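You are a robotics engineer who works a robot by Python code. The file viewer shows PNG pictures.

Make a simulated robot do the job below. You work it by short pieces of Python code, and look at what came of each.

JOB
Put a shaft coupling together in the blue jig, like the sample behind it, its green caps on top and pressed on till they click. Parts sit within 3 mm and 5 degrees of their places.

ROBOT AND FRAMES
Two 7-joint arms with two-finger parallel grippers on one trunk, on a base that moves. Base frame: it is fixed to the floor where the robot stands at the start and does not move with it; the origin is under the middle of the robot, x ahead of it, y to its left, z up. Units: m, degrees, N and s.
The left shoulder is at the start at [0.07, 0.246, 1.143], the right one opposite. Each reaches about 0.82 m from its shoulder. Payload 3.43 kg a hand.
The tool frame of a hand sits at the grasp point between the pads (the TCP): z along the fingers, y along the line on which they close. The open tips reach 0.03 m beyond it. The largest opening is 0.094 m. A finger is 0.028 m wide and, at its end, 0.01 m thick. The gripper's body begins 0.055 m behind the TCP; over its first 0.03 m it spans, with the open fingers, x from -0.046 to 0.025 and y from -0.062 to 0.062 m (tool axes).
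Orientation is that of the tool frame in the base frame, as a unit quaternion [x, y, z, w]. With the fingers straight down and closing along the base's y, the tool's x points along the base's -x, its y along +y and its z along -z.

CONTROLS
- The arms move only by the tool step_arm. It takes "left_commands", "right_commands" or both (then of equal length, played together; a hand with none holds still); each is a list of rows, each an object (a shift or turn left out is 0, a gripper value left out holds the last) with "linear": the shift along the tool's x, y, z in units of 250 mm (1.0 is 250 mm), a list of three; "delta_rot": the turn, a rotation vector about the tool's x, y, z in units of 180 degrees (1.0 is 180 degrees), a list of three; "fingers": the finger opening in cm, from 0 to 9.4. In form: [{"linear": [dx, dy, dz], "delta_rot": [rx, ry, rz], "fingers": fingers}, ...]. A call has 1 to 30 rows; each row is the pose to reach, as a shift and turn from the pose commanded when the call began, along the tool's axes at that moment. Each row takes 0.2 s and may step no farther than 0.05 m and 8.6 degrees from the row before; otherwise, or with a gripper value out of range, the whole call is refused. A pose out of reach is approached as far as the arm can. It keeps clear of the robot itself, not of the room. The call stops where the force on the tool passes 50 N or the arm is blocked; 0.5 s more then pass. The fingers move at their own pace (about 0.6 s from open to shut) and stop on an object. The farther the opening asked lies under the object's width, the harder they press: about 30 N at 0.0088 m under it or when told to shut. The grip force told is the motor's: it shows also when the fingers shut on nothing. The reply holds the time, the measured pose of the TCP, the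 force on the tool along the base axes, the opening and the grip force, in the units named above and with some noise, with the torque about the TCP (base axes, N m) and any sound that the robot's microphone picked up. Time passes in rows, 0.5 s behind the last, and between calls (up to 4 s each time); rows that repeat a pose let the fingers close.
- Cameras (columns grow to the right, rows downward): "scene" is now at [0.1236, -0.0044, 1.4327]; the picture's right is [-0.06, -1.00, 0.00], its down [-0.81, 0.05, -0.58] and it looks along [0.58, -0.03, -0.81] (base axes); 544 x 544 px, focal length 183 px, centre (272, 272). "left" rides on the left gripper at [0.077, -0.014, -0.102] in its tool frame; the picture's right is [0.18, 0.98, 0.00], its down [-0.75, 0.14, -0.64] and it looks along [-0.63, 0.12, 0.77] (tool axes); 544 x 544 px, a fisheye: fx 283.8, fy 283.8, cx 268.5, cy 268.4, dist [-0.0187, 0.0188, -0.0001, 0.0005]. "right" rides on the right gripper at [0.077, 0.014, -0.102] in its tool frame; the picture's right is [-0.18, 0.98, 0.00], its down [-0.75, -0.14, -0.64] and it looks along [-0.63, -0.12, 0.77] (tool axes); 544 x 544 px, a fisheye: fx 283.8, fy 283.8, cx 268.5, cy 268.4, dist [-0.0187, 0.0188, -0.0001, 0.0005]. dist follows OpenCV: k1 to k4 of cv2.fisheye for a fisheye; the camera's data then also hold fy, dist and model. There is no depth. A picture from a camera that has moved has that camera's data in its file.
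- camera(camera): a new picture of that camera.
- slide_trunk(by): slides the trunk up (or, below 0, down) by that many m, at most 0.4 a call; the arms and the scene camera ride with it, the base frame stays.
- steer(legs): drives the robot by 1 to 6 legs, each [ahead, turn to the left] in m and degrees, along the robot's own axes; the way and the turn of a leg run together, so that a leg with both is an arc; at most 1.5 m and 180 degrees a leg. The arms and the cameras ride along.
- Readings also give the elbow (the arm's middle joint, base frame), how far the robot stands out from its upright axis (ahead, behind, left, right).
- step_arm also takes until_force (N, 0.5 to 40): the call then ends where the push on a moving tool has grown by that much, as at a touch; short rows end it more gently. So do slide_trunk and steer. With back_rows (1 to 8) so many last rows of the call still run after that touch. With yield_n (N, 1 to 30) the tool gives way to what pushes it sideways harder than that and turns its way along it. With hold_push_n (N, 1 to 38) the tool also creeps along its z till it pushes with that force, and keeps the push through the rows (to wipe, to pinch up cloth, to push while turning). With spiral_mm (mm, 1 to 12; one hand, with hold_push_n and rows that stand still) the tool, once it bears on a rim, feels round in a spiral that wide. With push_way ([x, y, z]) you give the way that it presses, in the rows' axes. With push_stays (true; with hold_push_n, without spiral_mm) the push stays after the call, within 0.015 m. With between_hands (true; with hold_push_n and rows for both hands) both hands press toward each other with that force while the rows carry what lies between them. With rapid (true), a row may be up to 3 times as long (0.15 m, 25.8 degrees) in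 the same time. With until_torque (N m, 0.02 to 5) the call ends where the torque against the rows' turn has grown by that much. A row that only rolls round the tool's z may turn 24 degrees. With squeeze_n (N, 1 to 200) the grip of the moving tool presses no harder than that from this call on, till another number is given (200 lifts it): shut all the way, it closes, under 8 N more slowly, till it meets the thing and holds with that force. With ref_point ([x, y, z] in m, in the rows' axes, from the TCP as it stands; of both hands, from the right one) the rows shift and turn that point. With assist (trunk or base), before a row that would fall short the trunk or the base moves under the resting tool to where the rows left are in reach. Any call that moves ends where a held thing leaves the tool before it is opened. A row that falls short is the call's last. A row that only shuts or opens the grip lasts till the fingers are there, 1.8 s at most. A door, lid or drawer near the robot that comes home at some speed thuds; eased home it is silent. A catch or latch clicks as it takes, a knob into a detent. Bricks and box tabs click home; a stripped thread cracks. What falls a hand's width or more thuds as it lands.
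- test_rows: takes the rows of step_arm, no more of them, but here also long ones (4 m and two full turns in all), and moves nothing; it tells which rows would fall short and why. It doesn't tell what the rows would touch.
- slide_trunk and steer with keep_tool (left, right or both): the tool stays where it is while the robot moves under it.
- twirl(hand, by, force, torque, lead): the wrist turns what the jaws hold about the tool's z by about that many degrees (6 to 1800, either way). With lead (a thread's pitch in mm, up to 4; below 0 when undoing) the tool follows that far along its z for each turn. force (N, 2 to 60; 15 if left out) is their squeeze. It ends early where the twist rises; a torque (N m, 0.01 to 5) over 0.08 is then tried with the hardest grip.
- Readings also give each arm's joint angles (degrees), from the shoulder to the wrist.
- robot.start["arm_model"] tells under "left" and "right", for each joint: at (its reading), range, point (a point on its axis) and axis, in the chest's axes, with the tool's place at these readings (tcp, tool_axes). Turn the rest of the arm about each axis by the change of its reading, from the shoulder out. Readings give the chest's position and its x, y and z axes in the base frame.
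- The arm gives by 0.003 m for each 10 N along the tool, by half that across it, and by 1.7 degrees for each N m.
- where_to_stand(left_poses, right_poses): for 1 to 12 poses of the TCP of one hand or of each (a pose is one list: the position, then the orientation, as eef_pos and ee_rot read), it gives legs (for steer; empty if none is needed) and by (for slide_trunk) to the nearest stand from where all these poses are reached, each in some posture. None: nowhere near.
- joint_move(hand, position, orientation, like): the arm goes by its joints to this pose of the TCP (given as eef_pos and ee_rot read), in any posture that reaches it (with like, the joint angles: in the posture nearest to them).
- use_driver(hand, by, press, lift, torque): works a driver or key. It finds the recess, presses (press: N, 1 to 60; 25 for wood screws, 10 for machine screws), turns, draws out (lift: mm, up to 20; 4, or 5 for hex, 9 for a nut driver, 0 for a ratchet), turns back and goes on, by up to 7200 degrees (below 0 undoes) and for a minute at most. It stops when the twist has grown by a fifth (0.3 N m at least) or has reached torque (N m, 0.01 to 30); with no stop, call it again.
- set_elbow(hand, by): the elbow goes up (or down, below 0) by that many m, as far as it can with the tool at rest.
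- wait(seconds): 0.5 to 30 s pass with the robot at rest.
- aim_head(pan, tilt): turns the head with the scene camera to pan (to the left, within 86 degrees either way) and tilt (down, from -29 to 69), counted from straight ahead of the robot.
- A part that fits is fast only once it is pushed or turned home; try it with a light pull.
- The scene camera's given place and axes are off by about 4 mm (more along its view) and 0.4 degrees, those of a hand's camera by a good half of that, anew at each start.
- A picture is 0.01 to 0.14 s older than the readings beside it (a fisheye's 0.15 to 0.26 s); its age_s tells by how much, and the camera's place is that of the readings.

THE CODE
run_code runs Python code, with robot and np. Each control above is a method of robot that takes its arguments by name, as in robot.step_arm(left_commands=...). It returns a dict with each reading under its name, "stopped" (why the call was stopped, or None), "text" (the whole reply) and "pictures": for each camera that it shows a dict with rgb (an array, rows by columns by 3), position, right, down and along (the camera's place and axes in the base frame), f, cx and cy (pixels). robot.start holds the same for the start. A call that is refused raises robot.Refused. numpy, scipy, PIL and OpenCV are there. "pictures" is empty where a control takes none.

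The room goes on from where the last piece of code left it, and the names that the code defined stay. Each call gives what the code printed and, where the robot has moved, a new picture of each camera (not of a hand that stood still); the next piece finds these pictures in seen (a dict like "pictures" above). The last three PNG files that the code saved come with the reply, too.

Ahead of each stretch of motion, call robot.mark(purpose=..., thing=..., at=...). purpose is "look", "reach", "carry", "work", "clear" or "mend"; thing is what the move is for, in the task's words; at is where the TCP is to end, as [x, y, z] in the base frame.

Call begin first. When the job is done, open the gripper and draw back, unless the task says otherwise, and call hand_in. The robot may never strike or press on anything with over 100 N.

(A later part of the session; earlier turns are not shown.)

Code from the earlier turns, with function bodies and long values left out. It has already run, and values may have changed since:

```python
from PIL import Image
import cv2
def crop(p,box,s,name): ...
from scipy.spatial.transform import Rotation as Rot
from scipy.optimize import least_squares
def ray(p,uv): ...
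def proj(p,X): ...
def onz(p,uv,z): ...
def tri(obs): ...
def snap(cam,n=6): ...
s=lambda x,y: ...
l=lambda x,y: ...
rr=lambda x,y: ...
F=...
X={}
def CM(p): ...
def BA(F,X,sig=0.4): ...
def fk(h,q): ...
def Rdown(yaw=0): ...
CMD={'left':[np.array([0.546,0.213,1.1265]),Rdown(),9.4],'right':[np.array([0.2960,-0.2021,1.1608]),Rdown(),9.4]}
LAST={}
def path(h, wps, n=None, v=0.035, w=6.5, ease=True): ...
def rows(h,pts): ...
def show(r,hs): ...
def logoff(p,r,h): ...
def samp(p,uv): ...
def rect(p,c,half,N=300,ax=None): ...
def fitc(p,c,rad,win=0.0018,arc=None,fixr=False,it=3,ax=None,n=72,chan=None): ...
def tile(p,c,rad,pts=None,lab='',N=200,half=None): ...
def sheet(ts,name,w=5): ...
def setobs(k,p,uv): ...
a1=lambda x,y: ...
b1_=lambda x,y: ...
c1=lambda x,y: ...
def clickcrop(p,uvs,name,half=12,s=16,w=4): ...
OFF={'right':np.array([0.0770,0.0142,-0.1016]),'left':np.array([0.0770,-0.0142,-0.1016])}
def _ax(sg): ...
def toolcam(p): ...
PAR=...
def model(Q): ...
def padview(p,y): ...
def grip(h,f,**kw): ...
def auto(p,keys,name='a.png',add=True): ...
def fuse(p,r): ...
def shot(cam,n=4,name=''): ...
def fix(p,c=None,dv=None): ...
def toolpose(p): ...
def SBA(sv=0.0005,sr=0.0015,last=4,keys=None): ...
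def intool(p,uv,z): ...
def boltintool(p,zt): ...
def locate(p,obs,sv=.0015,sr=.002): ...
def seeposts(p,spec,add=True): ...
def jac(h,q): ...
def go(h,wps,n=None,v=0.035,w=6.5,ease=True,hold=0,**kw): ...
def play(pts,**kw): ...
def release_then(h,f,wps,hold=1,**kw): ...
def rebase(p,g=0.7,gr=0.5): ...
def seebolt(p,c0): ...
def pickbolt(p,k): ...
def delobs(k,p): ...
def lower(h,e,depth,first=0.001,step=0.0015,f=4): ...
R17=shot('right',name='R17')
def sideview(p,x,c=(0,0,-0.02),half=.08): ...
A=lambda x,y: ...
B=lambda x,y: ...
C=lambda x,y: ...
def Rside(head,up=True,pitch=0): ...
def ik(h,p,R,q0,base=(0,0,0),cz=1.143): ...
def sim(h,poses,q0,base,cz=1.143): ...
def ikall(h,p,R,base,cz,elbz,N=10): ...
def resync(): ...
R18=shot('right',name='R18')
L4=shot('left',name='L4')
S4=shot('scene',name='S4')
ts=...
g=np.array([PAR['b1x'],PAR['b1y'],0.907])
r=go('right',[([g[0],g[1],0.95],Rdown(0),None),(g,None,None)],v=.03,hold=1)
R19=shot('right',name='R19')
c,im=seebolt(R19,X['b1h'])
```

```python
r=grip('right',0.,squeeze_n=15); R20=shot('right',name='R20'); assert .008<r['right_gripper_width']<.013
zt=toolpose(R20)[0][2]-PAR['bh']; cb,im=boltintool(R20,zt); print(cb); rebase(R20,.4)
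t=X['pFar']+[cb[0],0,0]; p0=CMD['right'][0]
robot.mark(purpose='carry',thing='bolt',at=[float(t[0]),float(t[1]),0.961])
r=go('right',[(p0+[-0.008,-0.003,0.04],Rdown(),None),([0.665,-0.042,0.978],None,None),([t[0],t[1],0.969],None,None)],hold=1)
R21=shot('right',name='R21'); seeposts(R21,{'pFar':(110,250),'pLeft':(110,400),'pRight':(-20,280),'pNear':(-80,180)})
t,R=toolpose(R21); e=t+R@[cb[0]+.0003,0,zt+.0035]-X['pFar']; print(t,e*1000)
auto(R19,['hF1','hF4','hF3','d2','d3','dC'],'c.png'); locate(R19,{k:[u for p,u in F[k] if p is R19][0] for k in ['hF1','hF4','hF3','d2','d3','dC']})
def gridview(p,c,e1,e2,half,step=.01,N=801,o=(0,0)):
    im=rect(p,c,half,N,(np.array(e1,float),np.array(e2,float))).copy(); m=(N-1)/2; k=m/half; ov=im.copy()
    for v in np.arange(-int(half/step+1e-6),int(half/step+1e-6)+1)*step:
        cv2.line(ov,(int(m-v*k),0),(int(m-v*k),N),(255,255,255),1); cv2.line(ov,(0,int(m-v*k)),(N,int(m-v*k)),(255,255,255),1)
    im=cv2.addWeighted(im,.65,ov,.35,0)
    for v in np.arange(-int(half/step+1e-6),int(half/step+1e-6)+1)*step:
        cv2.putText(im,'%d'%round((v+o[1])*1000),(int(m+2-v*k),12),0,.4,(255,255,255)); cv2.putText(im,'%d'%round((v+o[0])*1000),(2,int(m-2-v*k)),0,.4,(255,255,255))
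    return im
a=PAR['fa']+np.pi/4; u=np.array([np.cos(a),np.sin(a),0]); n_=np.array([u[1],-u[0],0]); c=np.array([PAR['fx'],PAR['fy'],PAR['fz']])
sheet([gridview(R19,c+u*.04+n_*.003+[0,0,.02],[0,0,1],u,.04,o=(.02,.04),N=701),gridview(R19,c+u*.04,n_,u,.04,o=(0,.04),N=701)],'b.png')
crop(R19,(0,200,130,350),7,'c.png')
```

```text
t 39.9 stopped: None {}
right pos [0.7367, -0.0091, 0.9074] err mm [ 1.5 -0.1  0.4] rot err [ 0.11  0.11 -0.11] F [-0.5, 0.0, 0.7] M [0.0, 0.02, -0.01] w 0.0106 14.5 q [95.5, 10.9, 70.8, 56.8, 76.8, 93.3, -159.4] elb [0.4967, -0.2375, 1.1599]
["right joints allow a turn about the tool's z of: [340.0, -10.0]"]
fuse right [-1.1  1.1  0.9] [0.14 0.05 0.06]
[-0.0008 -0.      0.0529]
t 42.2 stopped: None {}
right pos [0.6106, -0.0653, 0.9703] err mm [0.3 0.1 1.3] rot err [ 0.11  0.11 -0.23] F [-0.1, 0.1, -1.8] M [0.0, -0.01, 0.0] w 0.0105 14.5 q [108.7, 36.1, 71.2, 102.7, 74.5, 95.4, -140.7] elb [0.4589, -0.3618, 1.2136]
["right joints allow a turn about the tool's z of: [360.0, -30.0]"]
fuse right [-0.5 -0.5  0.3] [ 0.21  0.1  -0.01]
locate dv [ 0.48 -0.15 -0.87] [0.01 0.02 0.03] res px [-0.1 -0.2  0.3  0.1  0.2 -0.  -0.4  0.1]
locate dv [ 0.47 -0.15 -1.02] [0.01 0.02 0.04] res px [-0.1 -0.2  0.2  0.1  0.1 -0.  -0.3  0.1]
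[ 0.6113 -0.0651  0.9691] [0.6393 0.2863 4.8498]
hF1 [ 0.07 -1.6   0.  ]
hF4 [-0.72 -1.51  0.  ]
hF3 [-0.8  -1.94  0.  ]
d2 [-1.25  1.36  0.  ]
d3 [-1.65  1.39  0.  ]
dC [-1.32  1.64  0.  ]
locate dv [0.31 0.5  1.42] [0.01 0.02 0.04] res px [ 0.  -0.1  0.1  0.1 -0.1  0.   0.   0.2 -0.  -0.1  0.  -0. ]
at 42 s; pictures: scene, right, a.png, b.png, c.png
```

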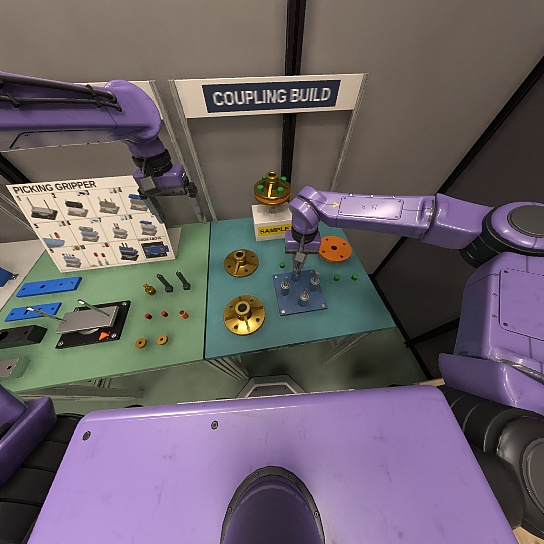

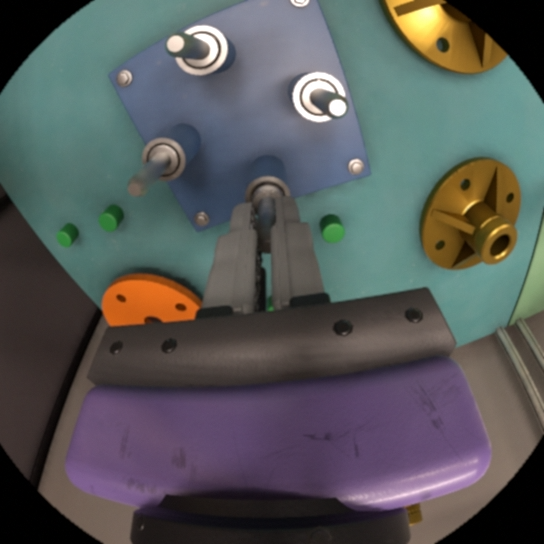

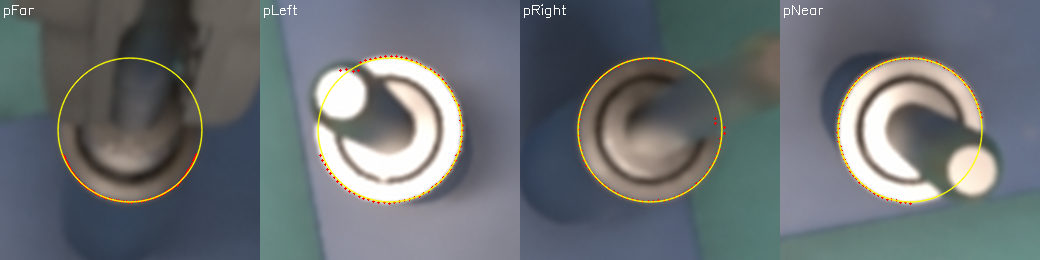

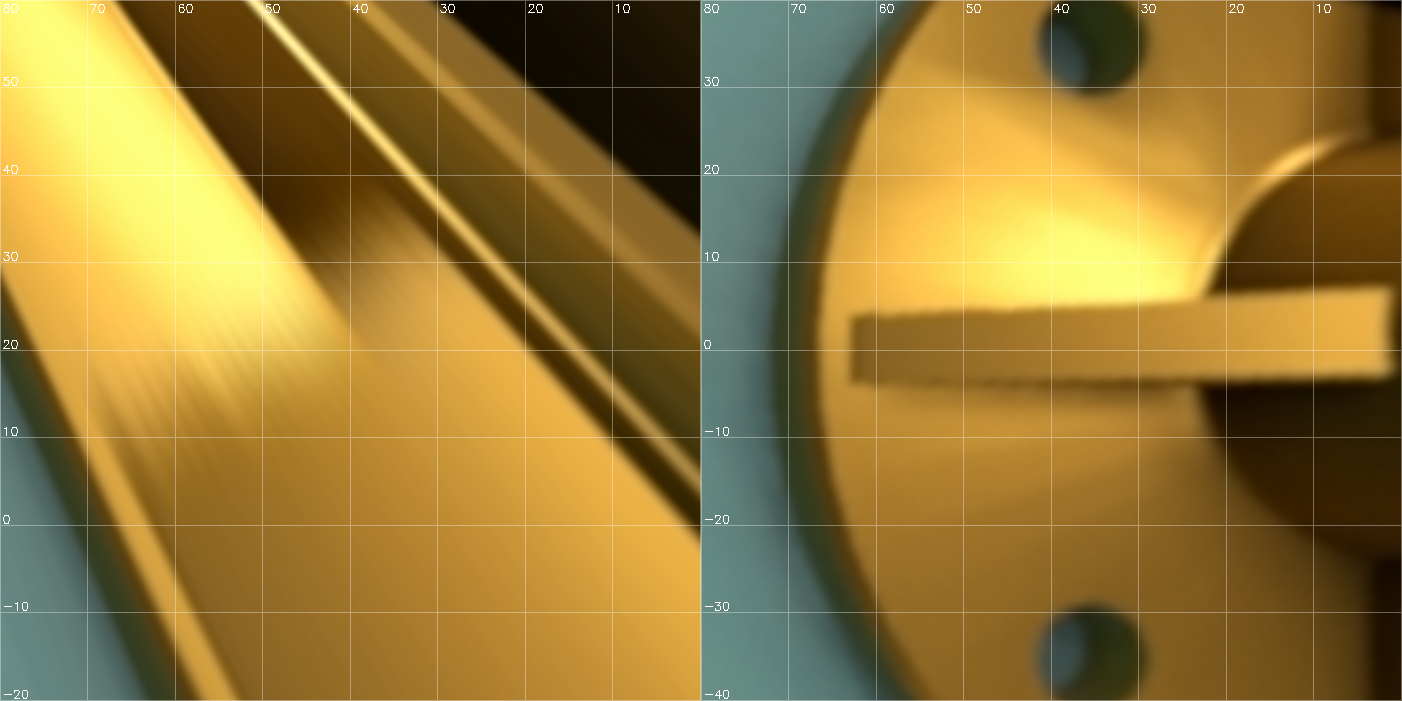

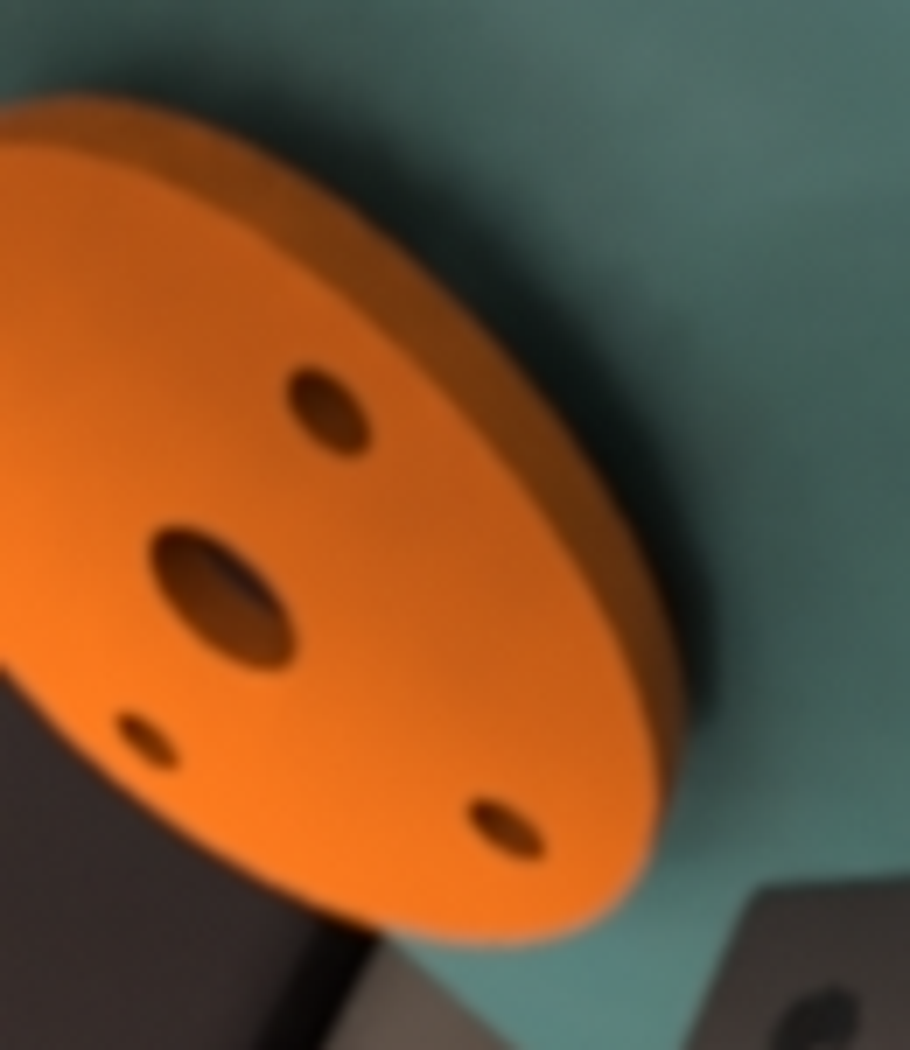

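```python
r=lower('right',[.0008,.0003],.0081,first=.002)
R22=shot('right',name='R22'); seeposts(R22,{'pFar':(110,250),'pLeft':(110,380),'pRight':(-20,260),'pNear':(-80,180)},add=False)
t,R=toolpose(R22); e=t+R@[cb[0]+.0003,0,zt+.0035]-X['pFar']; print(t,e*1000)
d=fix(R19)['position']-X['dC']; d[2]=0; d/=np.linalg.norm(d)
c=np.array([PAR['fx'],PAR['fy'],PAR['fz']]); d2=fix(R19)['position']-c; d2[2]=0; d2/=np.linalg.norm(d2)
sheet([gridview(R19,X['dC']+d*.0675,[0,0,1],[d[1],-d[0],0],.035,N=601,step=.005),gridview(R19,c+d2*.0675,[0,0,1],[d2[1],-d2[0],0],.035,N=601,step=.005)],'b.png')
```

```text
t 43.9 stopped: None {}
right pos [0.6097, -0.0659, 0.9601] err mm [ 0.2 -0.2 -0.9] rot err [ 0.11  0.   -0.23] F [1.5, 0.4, 0.5] M [0.02, -0.08, 0.07] w 0.0105 14.6 q [107.8, 36.1, 70.8, 102.8, 73.9, 94.3, -140.0] elb [0.4623, -0.3603, 1.2085]
["right joints allow a turn about the tool's z of: [360.0, -30.0]"]
fuse right [-0.9 -0.3 -1.1] [ 0.16 -0.03 -0.1 ]
locate dv [0.91 0.05 0.27] [0.01 0.02 0.01] res px [-0.1 -0.2  0.3  0.2  0.1  0.  -0.2  0. ]
locate dv [0.9  0.07 0.35] [0.01 0.02 0.01] res px [-0.  -0.2  0.3  0.2  0.1 -0.  -0.3  0. ]
[ 0.611  -0.0656  0.961 ] [ 0.421  -0.1849 -3.2934]
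at 44 s; pictures: scene, right, a.png, b.png
```

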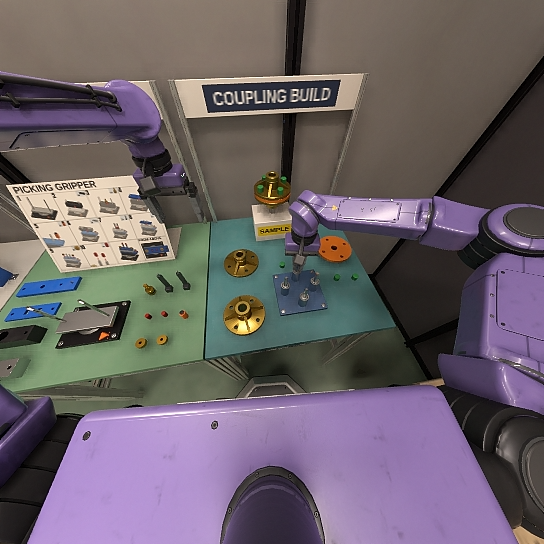

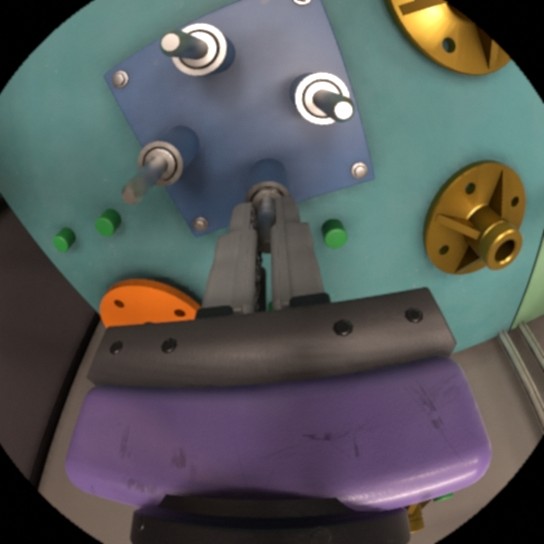

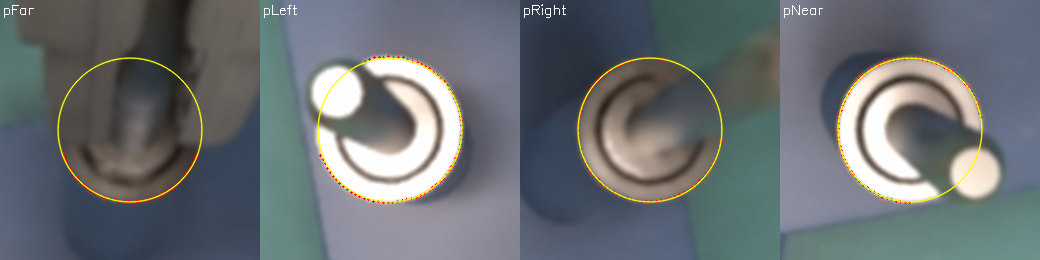

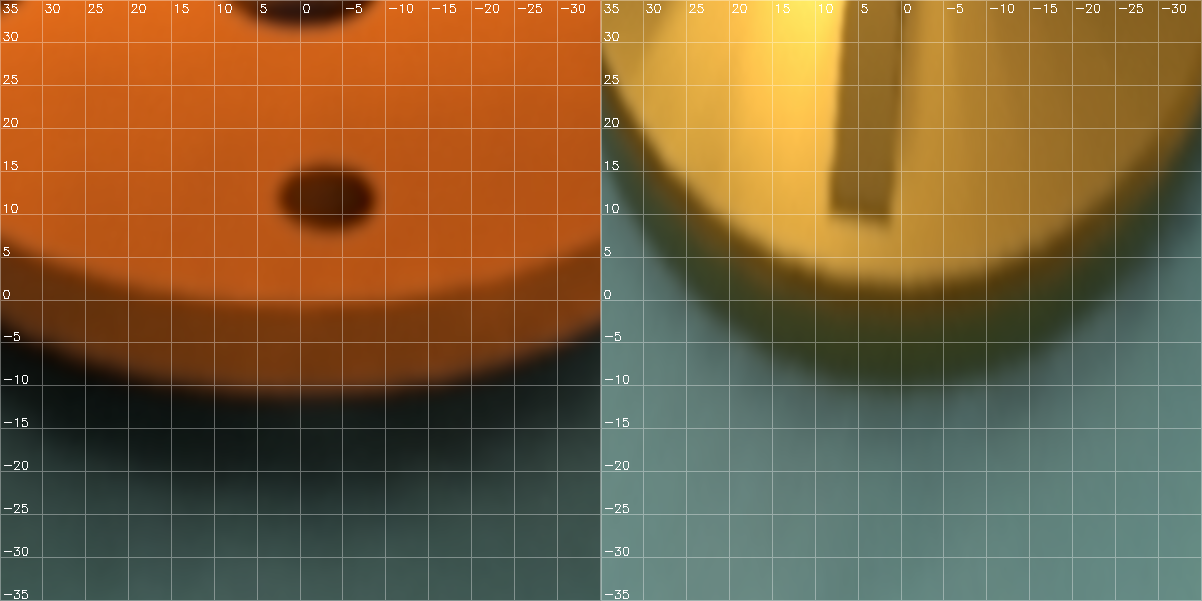

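```python
def go2(wl,wr,hold=1,**kw):
    n=max(len(path('left',wl,**kw)),len(path('right',wr,**kw))); a=path('left',wl,n); b=path('right',wr,n)
    return play({'left':a+[a[-1]]*hold,'right':b+[b[-1]]*hold})
BASE=(0.1143,0.0036,5.0)
PH=78.; RH=Rside(PH,False); CT=np.array([-0.0361,0,0.0716]); CHO=np.array([0.57,-0.06,1.06])
THO=CHO-RH@CT; PRE=THO-RH[:,2]*0.045; print(THO,PRE)
yawL=np.degrees(PAR['na'])-(PH-30); print(yawL)
for ez in (1.1,1.14,1.18,1.22): ikall('right',PRE,RH,BASE,1.1435,ez)
sim('left',[('pick',[PAR['nx'],PAR['ny'],.917],Rdown(yawL)),('ho',[.57,-.06,1.12],Rdown(0)),('up',[.57,-.06,1.19],Rdown(0))],LAST['left_joint angles'],BASE)
p0=CMD['right'][0]
robot.mark(purpose='clear',thing='bolt',at=[0.59,-0.16,1.06])
r=play({'right':[(p0,CMD['right'][1],3.2)]})
robot.mark(purpose='reach',thing='lower flange',at=[float(PAR['nx']),float(PAR['ny']),0.917])
r=go2([([0.52,0.15,1.04],None,None),([PAR['nx'],PAR['ny'],0.965],Rdown(yawL),7.0)],[(p0+[0,0,.04],None,None),([0.59,-0.16,1.06],None,None)])
L5=shot('left',name='L5'); R23=shot('right',name='R23')
seeposts(R23,{'pFar':(90,350),'pLeft':(120,380),'pRight':(90,350),'pNear':(140,400)})
auto(L5,['hN1','hN2','hN3','hN4','hubN'],'b.png',add=False)
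```

```text
[ 0.5904 -0.1375  1.06  ] [ 0.5811 -0.1816  1.06  ]
17.79322245710688
    [160.  98.  10. 119. 160.  54. -22.] e0.0 [ 0.25 -0.52  1.1 ]    [ 160.   98.   10.  119.    8.  -54. -174.] e0.0 [ 0.25 -0.52  1.1 ]
    [ 50.  91. 115. 119. 172.  54. -33.] e0.0 [ 0.25 -0.52  1.14]    [ 50.  91. 115. 119.  21. -54. 176.] e0.0 [ 0.25 -0.52  1.14]
    [ -10.   99.  171.  119. -175.   56.  -44.] e0.0 [ 0.27 -0.52  1.18]    [-10.  99. 171. 119.  34. -56. 166.] e0.0 [ 0.27 -0.52  1.18]
    [ -15.  108.  172.  119. -164.   60.  -55.] e0.0 [ 0.28 -0.51  1.22]    [-15. 108. 172. 119.  48. -60. 158.] e0.0 [ 0.28 -0.51  1.22]
pick [153.  -9.  29. 125.  -4. -34.  62.] err 0.0/0.0 elbow [0.32 0.21 1.39]
ho [149. -17.  45.  72.  15. -90.  71.] err 0.0/0.0 elbow [0.33 0.17 1.37]
up [ 150.  -16.   47.   62.   22. -105.   77.] err 0.0/0.0 elbow [0.32 0.17 1.37]
t 44.4 stopped: None {}
right pos [0.6096, -0.066, 0.9599] err mm [ 0.1 -0.3 -1.1] rot err [ 0.11  0.   -0.23] F [-0.6, -0.5, 0.6] M [0.04, 0.0, 0.0] w 0.0314 0.0 q [107.8, 36.1, 70.8, 102.8, 73.9, 94.2, -140.0] elb [0.4623, -0.3603, 1.2085]
["right joints allow a turn about the tool's z of: [360.0, -30.0]"]
t 47.5 stopped: None {}
left pos [0.4729, 0.107, 0.9627] err mm [ 1.   0.8 -2.3] rot err [-0.23 -0.04 -0.07] F [0.2, 0.1, -0.3] M [0.02, 0.03, 0.01] w 0.0713 0.2 q [160.8, -4.4, 31.3, 125.2, 0.5, -42.2, 63.1] elb [0.2864, 0.2294, 1.4055]
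right pos [0.5889, -0.1609, 1.0589] err mm [-1.1 -0.9 -1.1] rot err [ 0.11  0.   -0.11] F [-0.6, -0.6, 0.0] M [0.0, 0.0, -0.05] w 0.0314 0.0 q [123.3, 53.2, 69.7, 111.1, 75.5, 109.0, -155.6] elb [0.3916, -0.4327, 1.2424]
["left joints allow a turn about the tool's z of: [340.0, -70.0]", "right joints allow a turn about the tool's z of: [360.0, -10.0]"]
fuse left [ 0.6 -0.6 -0.7] [-0.14  0.1   0.03]
fuse right [-0.3 -1.7 -1. ] [ 0.18 -0.06  0.07]
locate dv [0.87 0.76 0.04] [ 0.   -0.01 -0.  ] res px [-0.  -0.  -0.2  0.   0.1  0.2  0.1 -0.2]
locate dv [0.86 0.75 0.11] [ 0.   -0.01 -0.  ] res px [-0.  -0.  -0.1  0.   0.1  0.2  0.1 -0.2]
hN1 [-0.57  0.8   0.  ]
hN2 [-0.67  0.84  0.  ]
hN3 [-0.48  1.    0.  ]
hN4 [-0.4   0.88  0.  ]
hubN [-0.59  0.75  0.  ]
at 48 s; pictures: scene, right, left, a.png, b.png
```

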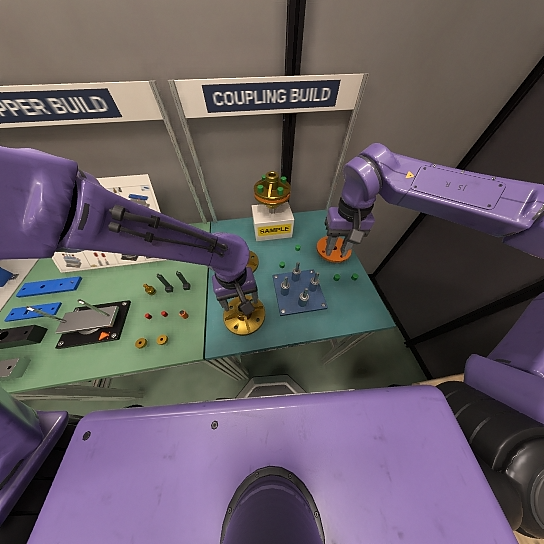

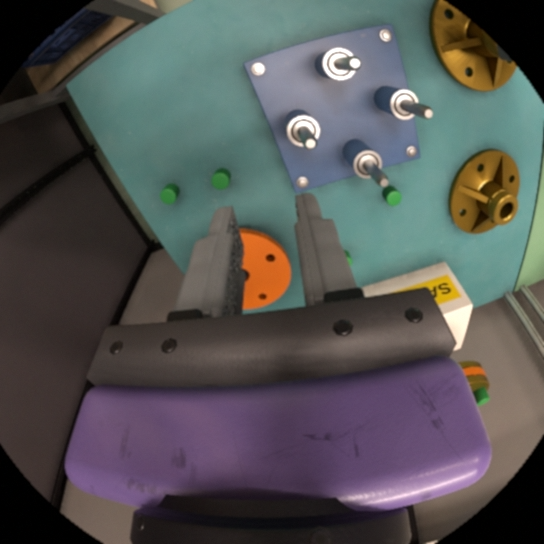

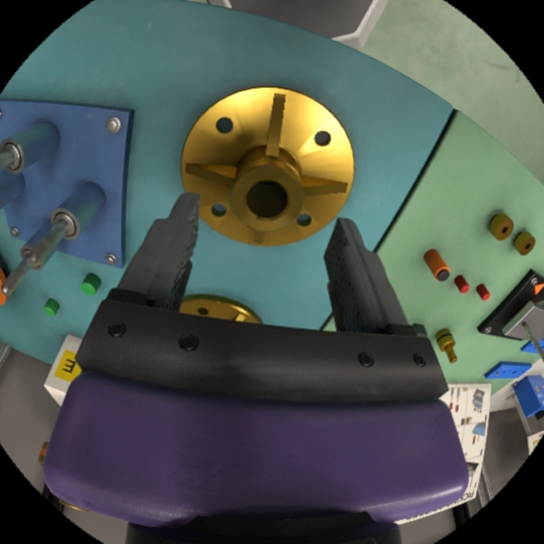

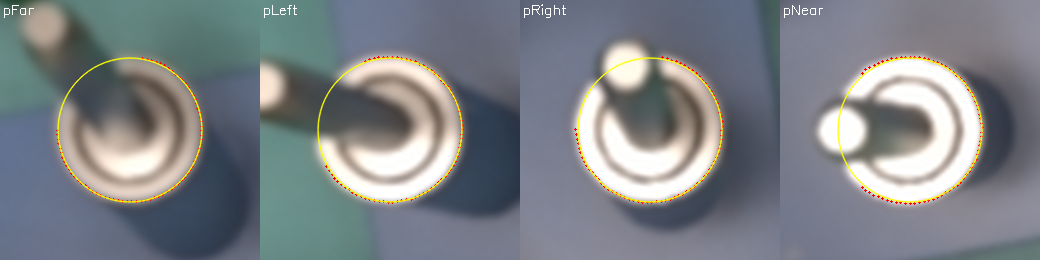

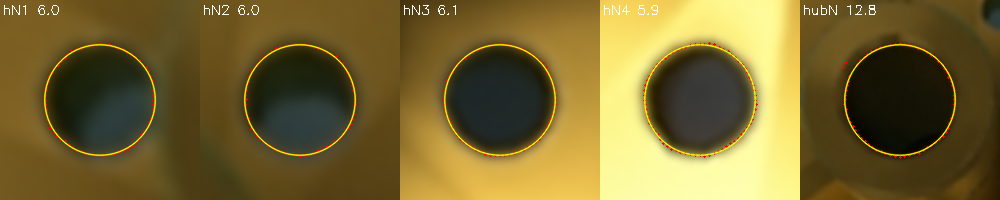

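```python
auto(L5,['hN1','hN2','hN3','hN4','hubN','hF1'],'b.png'); seeposts(L5,{'pLeft':(10,270)}); L5['dv']=np.zeros(6)
locate(L5,{k:[u for p,u in F[k] if p is L5][0] for k in ['hN1','hN2','hN3','hN4','hubN','pLeft']}); rebase(L5,.8)
g=np.array([PAR['nx'],PAR['ny'],0.9175]); RL=Rdown(yawL)
pts=path('left',[(g,RL,6.2)],v=.02); pts+=[(g,RL,6.2),(g,RL,0.)]
r=play({'left':pts})
CT=np.array([0.0361,0,0.0716]); RH=Rside(PH,True); CHO=np.array([0.59,-0.01,1.06]); THO=CHO-RH@CT; PRE=THO-RH[:,2]*0.05; print(THO,PRE)
for ez in (1.14,1.18,1.22): ikall('right',PRE,RH,BASE,1.1435,ez)
L6=shot('left',name='L6'); auto(L6,['hN3','hN4'],'b.png'); locate(L6,{k:[u for p,u in F[k] if p is L6][0] for k in ['hN3','hN4']}); t,R=toolpose(L6); print(R.T@(np.array([PAR['nx'],PAR['ny'],PAR['fz']])-t))
```

```text
hN1 [-0.57  0.8   0.  ]
hN2 [-0.67  0.84  0.  ]
hN3 [-0.48  1.    0.  ]
hN4 [-0.4   0.88  0.  ]
hubN [-0.59  0.75  0.  ]
hF1 [-1.15  0.51  0.  ]
locate dv [ 0.03 -0.51  0.33] [-0.01 -0.01 -0.01] res px [-0.  0.]
locate dv [ 0.04 -0.52  0.35] [-0.01 -0.01 -0.01] res px [-0.  0.]
locate dv [ 0.48 -0.87  0.13] [ 0.  0. -0.] res px [-0.   0.  -0.   0.1 -0.2 -0.1  0.  -0.1  0.1  0.1  0.1 -0.1]
t 50.1 stopped: None {}
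left pos [0.4721, 0.1067, 0.9178] err mm [0.2 0.5 0.3] rot err [ 0.02 -0.11 -0.19] F [0.1, -0.1, 1.2] M [0.04, 0.07, 0.0] w 0.047 29.9 q [154.4, -9.0, 29.5, 124.7, -2.1, -33.8, 61.0] elb [0.3162, 0.208, 1.3878]
["left joints allow a turn about the tool's z of: [300.0, -40.0]"]
[ 0.6104 -0.0875  1.06  ] [ 0.6    -0.1364  1.06  ]
    [ 96.  83.  70. 118. 179.  46. 147.] e0.0 [ 0.3  -0.51  1.14]    [ 96.  83.  70. 118.  22. -46.  -9.] e0.0 [ 0.3  -0.51  1.14]
    [ 133.   77.   29.  118. -168.   48.  135.] e0.0 [ 0.31 -0.51  1.18]    [133.  77.  29. 118.  38. -48. -20.] e0.0 [ 0.31 -0.51  1.18]
    [ 144.   68.   14.  118. -156.   53.  123.] e0.0 [ 0.32 -0.49  1.22]    [144.  68.  14. 118.  53. -53. -29.] e0.0 [ 0.32 -0.49  1.22]
fuse left [ 0.6 -0.1 -0.2] [ 0.04 -0.01 -0.02]
hN3 [-1.29  0.33  0.  ]
hN4 [-1.24  0.11  0.  ]
locate dv [ 1.1  -0.28  0.46] [-0.   -0.02 -0.01] res px [-0. -0.  0.  0.]
[0.0012 0.0001 0.058 ]
at 50 s; pictures: scene, left, a.png, b.png
```

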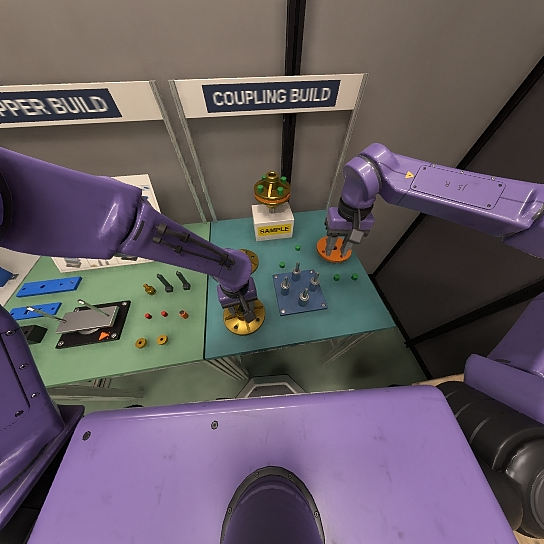

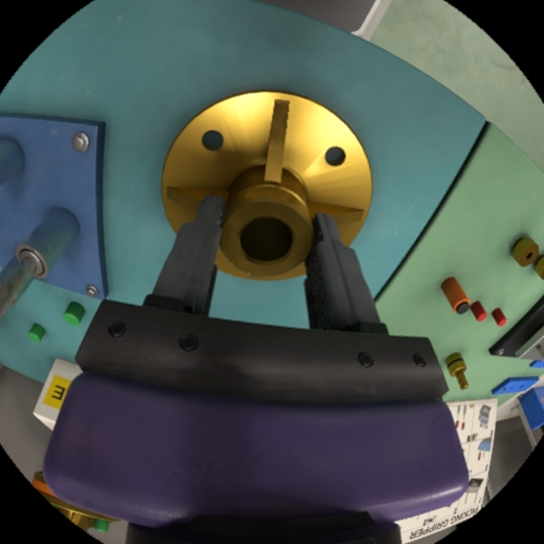

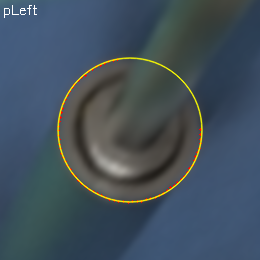

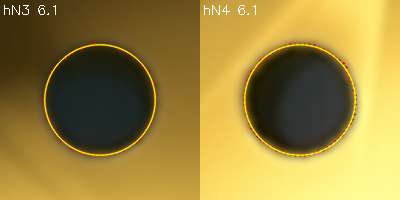

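```python
q0=np.array(LAST['right_joint angles']); q1=np.array([133,77,29,118,38,-48,-20.]); Rb=Rot.from_euler('z',5,degrees=True).as_matrix(); cc=np.array(LAST['chest position'])
tips=[]
for u in np.linspace(0,1,9):
    t,R,pt=fk('right',q0+(q1-q0)*u); tips.append(Rb@t+cc); print(np.round(Rb@t+cc,3),np.round(Rb@R[:,2],2),np.round(Rb@(t+R@OFF['right'])+cc,2))
tips=np.array(tips); assert tips[:,2].min()>1.02 and tips[:,0].max()<0.77
robot.mark(purpose='reach',thing='lower flange',at=[float(x) for x in THO])
r=robot.joint_move(hand='right',position=PRE.tolist(),orientation=Rot.from_matrix(RH).as_quat().tolist(),like=q1.tolist())
CMD['right'][0]=PRE.copy(); CMD['right'][1]=RH.copy(); LAST.clear(); LAST.update(r); show(r,['right','left'])
```

```text
[ 0.59  -0.161  1.061] [ 0.  0. -1.] [ 0.51 -0.15  1.16]
[ 0.648 -0.171  1.047] [ 0.28  0.07 -0.96] [ 0.55 -0.15  1.13]
[ 0.695 -0.177  1.045] [ 0.51  0.16 -0.85] [ 0.58 -0.15  1.1 ]
[ 0.726 -0.178  1.051] [ 0.67  0.28 -0.69] [ 0.61 -0.16  1.09]
[ 0.738 -0.171  1.061] [ 0.75  0.42 -0.51] [ 0.61 -0.16  1.09]
[ 0.731 -0.161  1.069] [ 0.73  0.59 -0.34] [ 0.6  -0.17  1.09]
[ 0.705 -0.149  1.073] [ 0.63  0.75 -0.19] [ 0.58 -0.18  1.09]
[ 0.661 -0.139  1.071] [ 0.46  0.89 -0.07] [ 0.55 -0.19  1.08]
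[ 0.603 -0.137  1.061] [0.22 0.98 0.01] [ 0.51 -0.22  1.07]
t 53.9 stopped: None {}
right pos [0.5994, -0.1366, 1.06] err mm [-0.6 -0.2  0. ] rot err [-0.07  0.09 -0.09] F [-0.8, 0.4, 0.4] M [-0.01, -0.01, -0.01] w 0.0314 0.0 q [134.5, 77.2, 27.7, 118.4, 36.9, -47.9, -19.4] elb [0.3046, -0.5059, 1.1783]
left pos [0.4721, 0.1067, 0.9177] err mm [0.2 0.5 0.2] rot err [ 0.02 -0.11 -0.19] F [-0.6, 1.0, 0.4] M [-0.04, 0.06, -0.01] w 0.047 30.3 q [154.3, -9.0, 29.5, 124.6, -2.2, -33.7, 60.9] elb [0.3125, 0.2093, 1.3893]
at 54 s; pictures: scene, right
```

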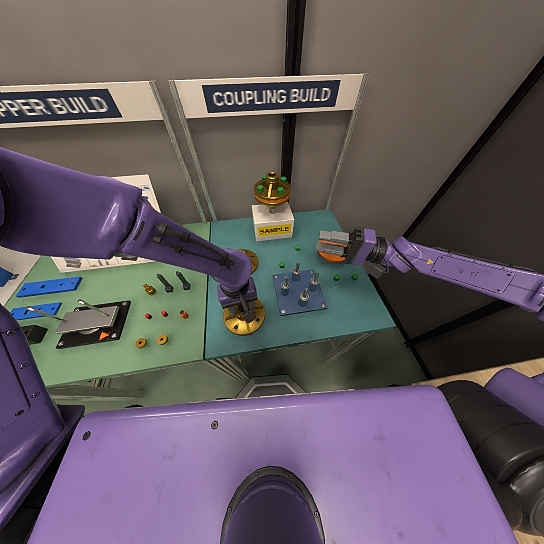

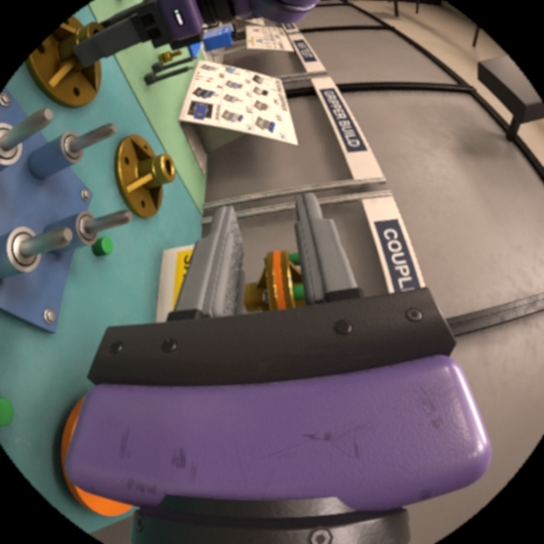

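```python
R24=shot('right',name='R24'); seeposts(R24,{'pFar':(110,370),'pLeft':(130,390),'pRight':(110,370)}); auto(R24,['hF1','hF4','hF2'],'b.png')
p0=CMD['left'][0]; TL_=CHO+[.0012,0,.063]
robot.mark(purpose='carry',thing='lower flange',at=[float(x) for x in TL_])
r=go('left',[(p0+[0.003,0,.07],None,None),([0.52,0.06,1.09],Rdown(8),None),(TL_,Rdown(0),None)],hold=2)
print(r['text'])
L7=shot('left',name='L7'); R25=shot('right',name='R25')
crop(R25,(100,0,440,340),3,'c.png')
```

```text
fuse right [-0.3  0.6  0.8] [ 0.08  0.03 -0.03]
locate dv [ 0.35  0.57 -0.2 ] [-0.01 -0.    0.01] res px [-0.1 -0.  -0.   0.   0.1  0. ]
locate dv [ 0.34  0.56 -0.19] [-0.01 -0.    0.01] res px [-0.1 -0.  -0.   0.   0.1  0. ]
hF1 [ 0.02 -0.86  0.  ]
hF4 [-0.09 -1.05  0.  ]
hF2 [-1.25  1.16  0.  ]
t 55.4 stopped: stopped in row 5 (left hand): the held thing left the tool; the commanded pose is now the measured one {}
left pos [0.4791, 0.1067, 1.0022] err mm [ 2.1  1.9 -0.1] rot err [ 0.1   0.13 -0.03] F [0.3, 0.8, -1.1] M [0.01, 0.03, 0.01] w 0.0 23.1 q [164.6, -1.0, 32.4, 123.0, 3.0, -51.2, 64.3] elb [0.267, 0.2432, 1.4152]
["left joints allow a turn about the tool's z of: [340.0, -120.0]", 'stopped in row 5 (left hand): the held thing left the tool; the commanded pose is now the measured one']
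time_s: 55.4
left_eef_pos: [0.4791, 0.1067, 1.0022]
left_ee_rot: [-0.143, 0.99, 0.001, -0.001]
left_wrist_force: [0.3, 0.8, -1.1]
left_moment: [0.01, 0.03, 0.01]
left_gripper_width: 0.0
left_gripper_force: 23.1
left_joint angles: [164.6, -1.0, 32.4, 123.0, 3.0, -51.2, 64.3]
left_elbow: [0.267, 0.2432, 1.4152]
right_eef_pos: [0.5997, -0.137, 1.06]
right_ee_rot: [0.075, 0.704, 0.703, 0.074]
right_wrist_force: [-0.8, -0.1, -0.2]
right_moment: [-0.01, 0.0, 0.02]
right_gripper_width: 0.0314
right_gripper_force: 0.0
right_joint angles: [134.5, 77.1, 27.7, 118.3, 36.9, -48.0, -19.4]
right_elbow: [0.3046, -0.5059, 1.1783]
left joints allow a turn about the tool's z of: [340.0, -120.0]
trunk travel left (down, up): [-0.722, 0.118]
robot x, y, heading: [0.1157, 0.0016, 5.3]
stands out: [0.496, 0.272, 0.31, 0.599]
chest position: [0.1168, 0.0039, 1.1427]
chest axes: [[0.9962, 0.0871, 0.0], [-0.0871, 0.9962, 0.0003], [0.0, -0.0003, 1.0]]
head pan, tilt: [-3.3, 54.3]
stopped in row 5 (left hand): the held thing left the tool; the commanded pose is now the measured one
fuse left [ 1.1  1.  -0.4] [ 0.07  0.13 -0.04]
fuse right [-0.3  0.6  0.7] [ 0.09  0.08 -0.04]
at 55 s; pictures: scene, left, a.png, b.png, c.png
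```

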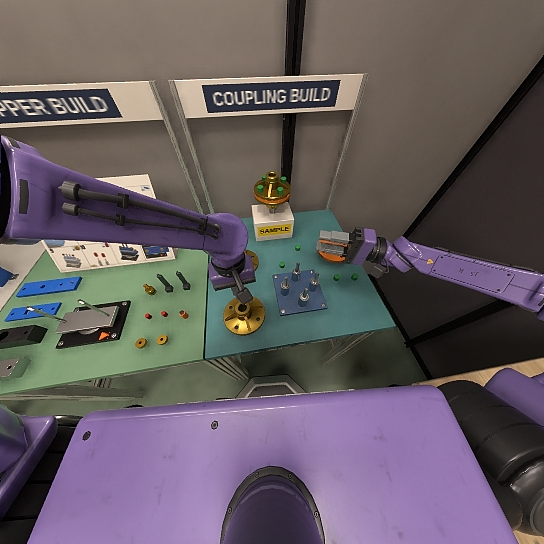

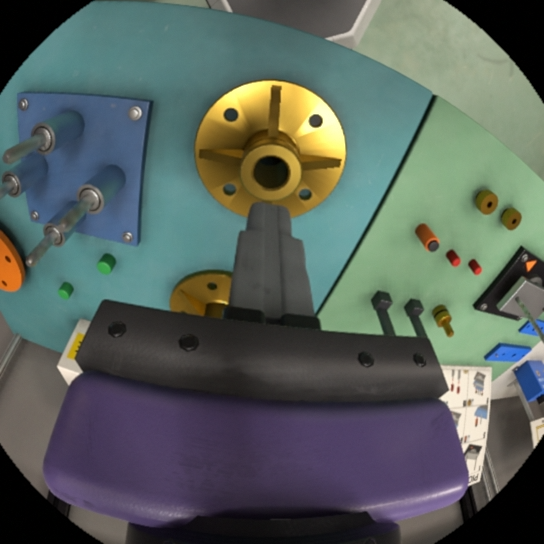

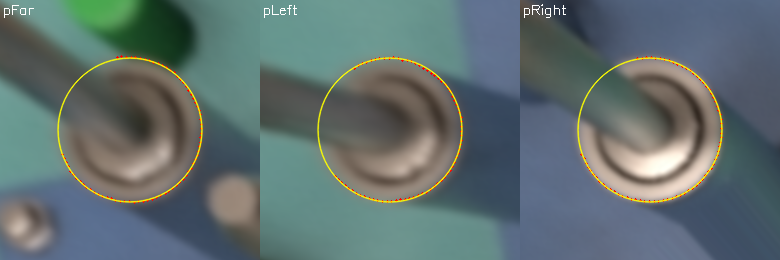

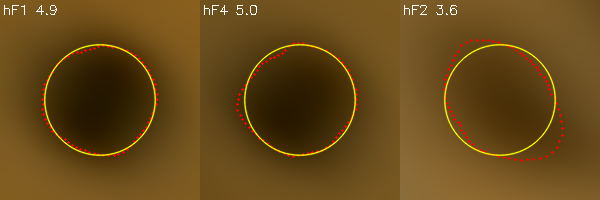

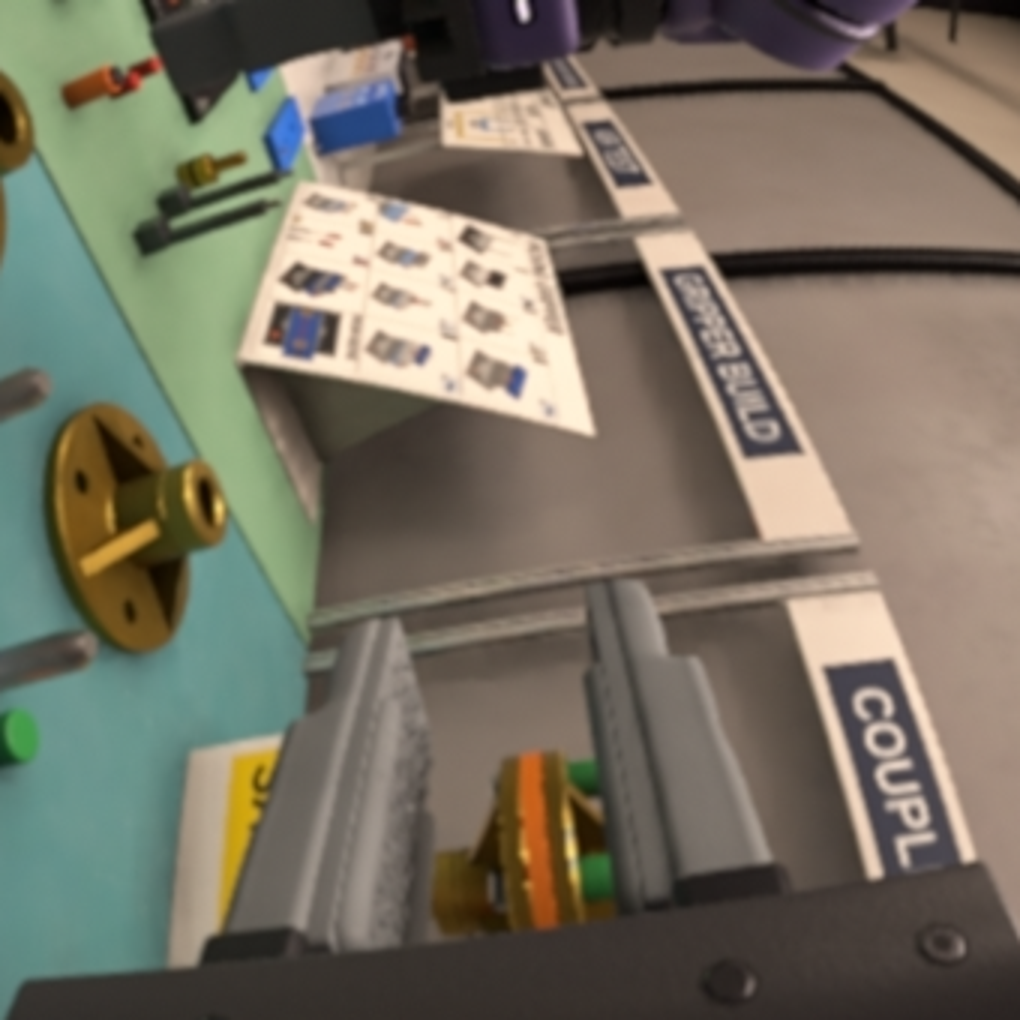

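```python
for k in ['hF1','hF4','hF2']: delobs(k,R24)
seeposts(L7,{'pLeft':(10,270),'pNear':(-20,240)}); auto(L7,['hN1','hN2','hN3','hN4','hubN','hF1'],'b.png',add=False)
R25['dv']=R24['dv']
Image.fromarray(np.hstack([np.array(Image.fromarray(p['rgb']).crop((10,0,150,120)).resize((700,600),Image.BICUBIC)) for p in (R24,R25)])).save('c.png')
```

```text
locate dv [-0.18 -0.23 -0.5 ] [-0.01  0.02  0.01] res px [ 0.  -0.1 -0.   0.1]
locate dv [-0.19 -0.18 -0.49] [-0.01  0.02  0.01] res px [ 0.  -0.1 -0.   0.1]
hN1 [-1.26  1.49  0.  ]
hN2 [1.29 2.5  0.  ]
hN3 [ 2.45 -0.17  0.  ]
hN4 [-0.32 -1.26  0.  ]
hubN [0.5  1.48 0.  ]
hF1 [ 0.4  -0.01  0.  ]
at 55 s; pictures: a.png, b.png, c.png
```

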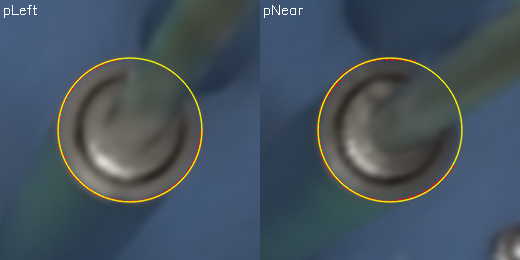

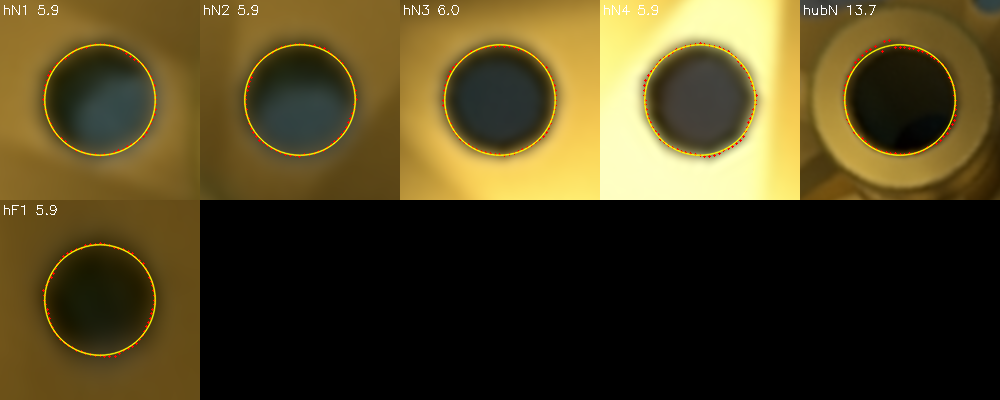

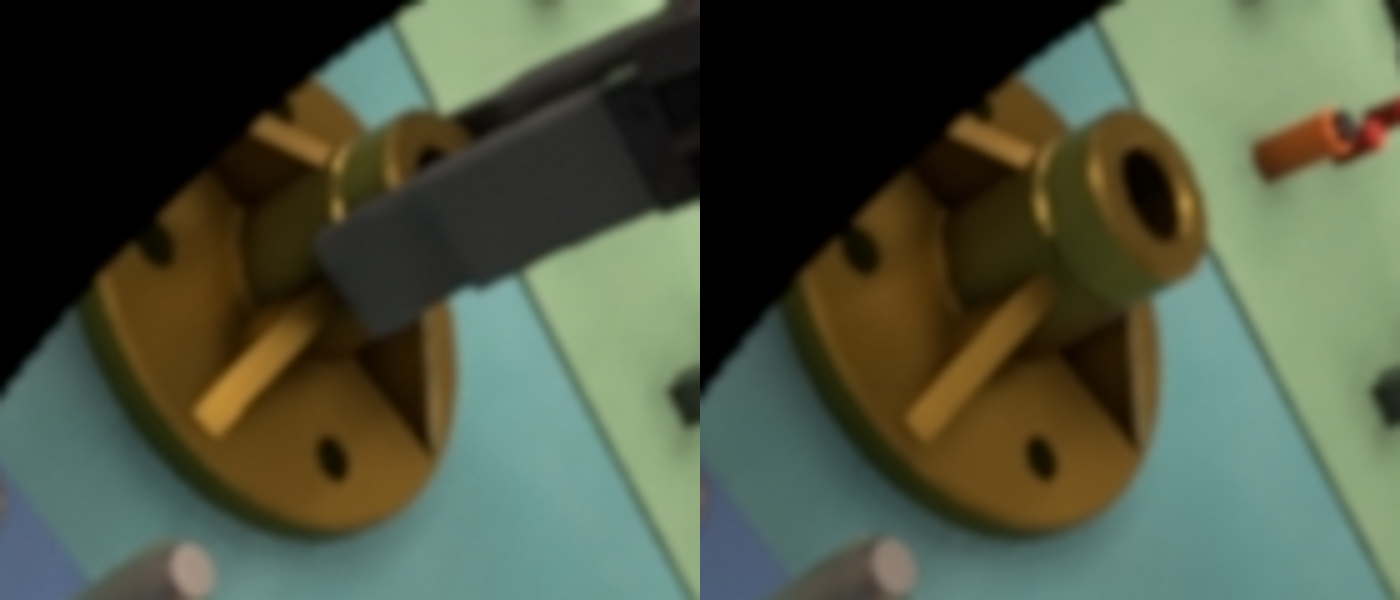

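```python
NC=np.array([PAR['nx']+.00054,PAR['ny']+.00064]); NA=np.degrees(PAR['na'])+2.25
g=np.array([NC[0],NC[1],0.898]); RL=Rdown(NA)
CMD['left'][0],CMD['left'][1]=toolpose(L7)
robot.mark(purpose='mend',thing='lower flange',at=[float(x) for x in g])
r=go('left',[([g[0],g[1],0.94],RL,6.4)],hold=1)
L8=shot('left',name='L8')
def pol(c,r_,a,z): return np.array([c[0]+r_*np.cos(np.radians(a)),c[1]+r_*np.sin(np.radians(a)),z])
def holes(p,c,a,z,idx=(0,1,2,3),name='a.png',chan=(1,0,-0.5),win=.003,rad=.006):
    Q=[];ts=[];A=[]
    for i in idx:
        cc_,rd,pts=fitc(p,pol(c,.05,a+90*i,z),rad,win=win,it=4,chan=chan); cc_,rd,pts=fitc(p,cc_,rd,win=.0015,it=2,chan=chan); Q.append(cc_[0]+1j*cc_[1]); A.append(.05*np.exp(1j*np.radians(a+90*i))); ts.append(tile(p,cc_,rd,pts,'%d %.1f'%(i,rd*1000)))
    M=np.c_[np.ones(len(A)),A]; s_=np.linalg.lstsq(M,np.array(Q),rcond=None)[0]; sheet(ts,name)
    out=np.array([s_[0].real,s_[0].imag,z]),a+np.degrees(np.angle(s_[1])); p['holes']=[np.array([q.real,q.imag,z]) for q in Q]
    print('holes: centre',out[0],'angle %.2f scale %.4f res mm'%(out[1],abs(s_[1])),np.round(np.abs(M@s_-Q)*1000,2)); return out
c,a=holes(L8,NC,NA,PAR['fz'],(1,2,3)); t,R=toolpose(L8); print(t,(c-t)*1000)
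```

```text
t 58.2 stopped: None {}
left pos [0.4716, 0.1078, 0.9416] err mm [-0.8  1.   1.6] rot err [0.19 0.13 0.04] F [0.1, 0.3, -0.1] M [0.02, -0.01, 0.01] w 0.0651 0.1 q [159.5, -9.8, 29.5, 125.1, 5.9, -37.9, 106.8] elb [0.2918, 0.2028, 1.3998]
["left joints allow a turn about the tool's z of: [360.0, -40.0]"]
fuse left [ 0.6 -0.4 -0.2] [-0.03 -0.01  0.04]
holes: centre [0.4715 0.1078 0.8604] angle 68.28 scale 0.9982 res mm [0.03 0.04 0.03]
[0.4713 0.108  0.9417] [  0.2543  -0.2091 -81.2936]
at 58 s; pictures: scene, left, a.png
```

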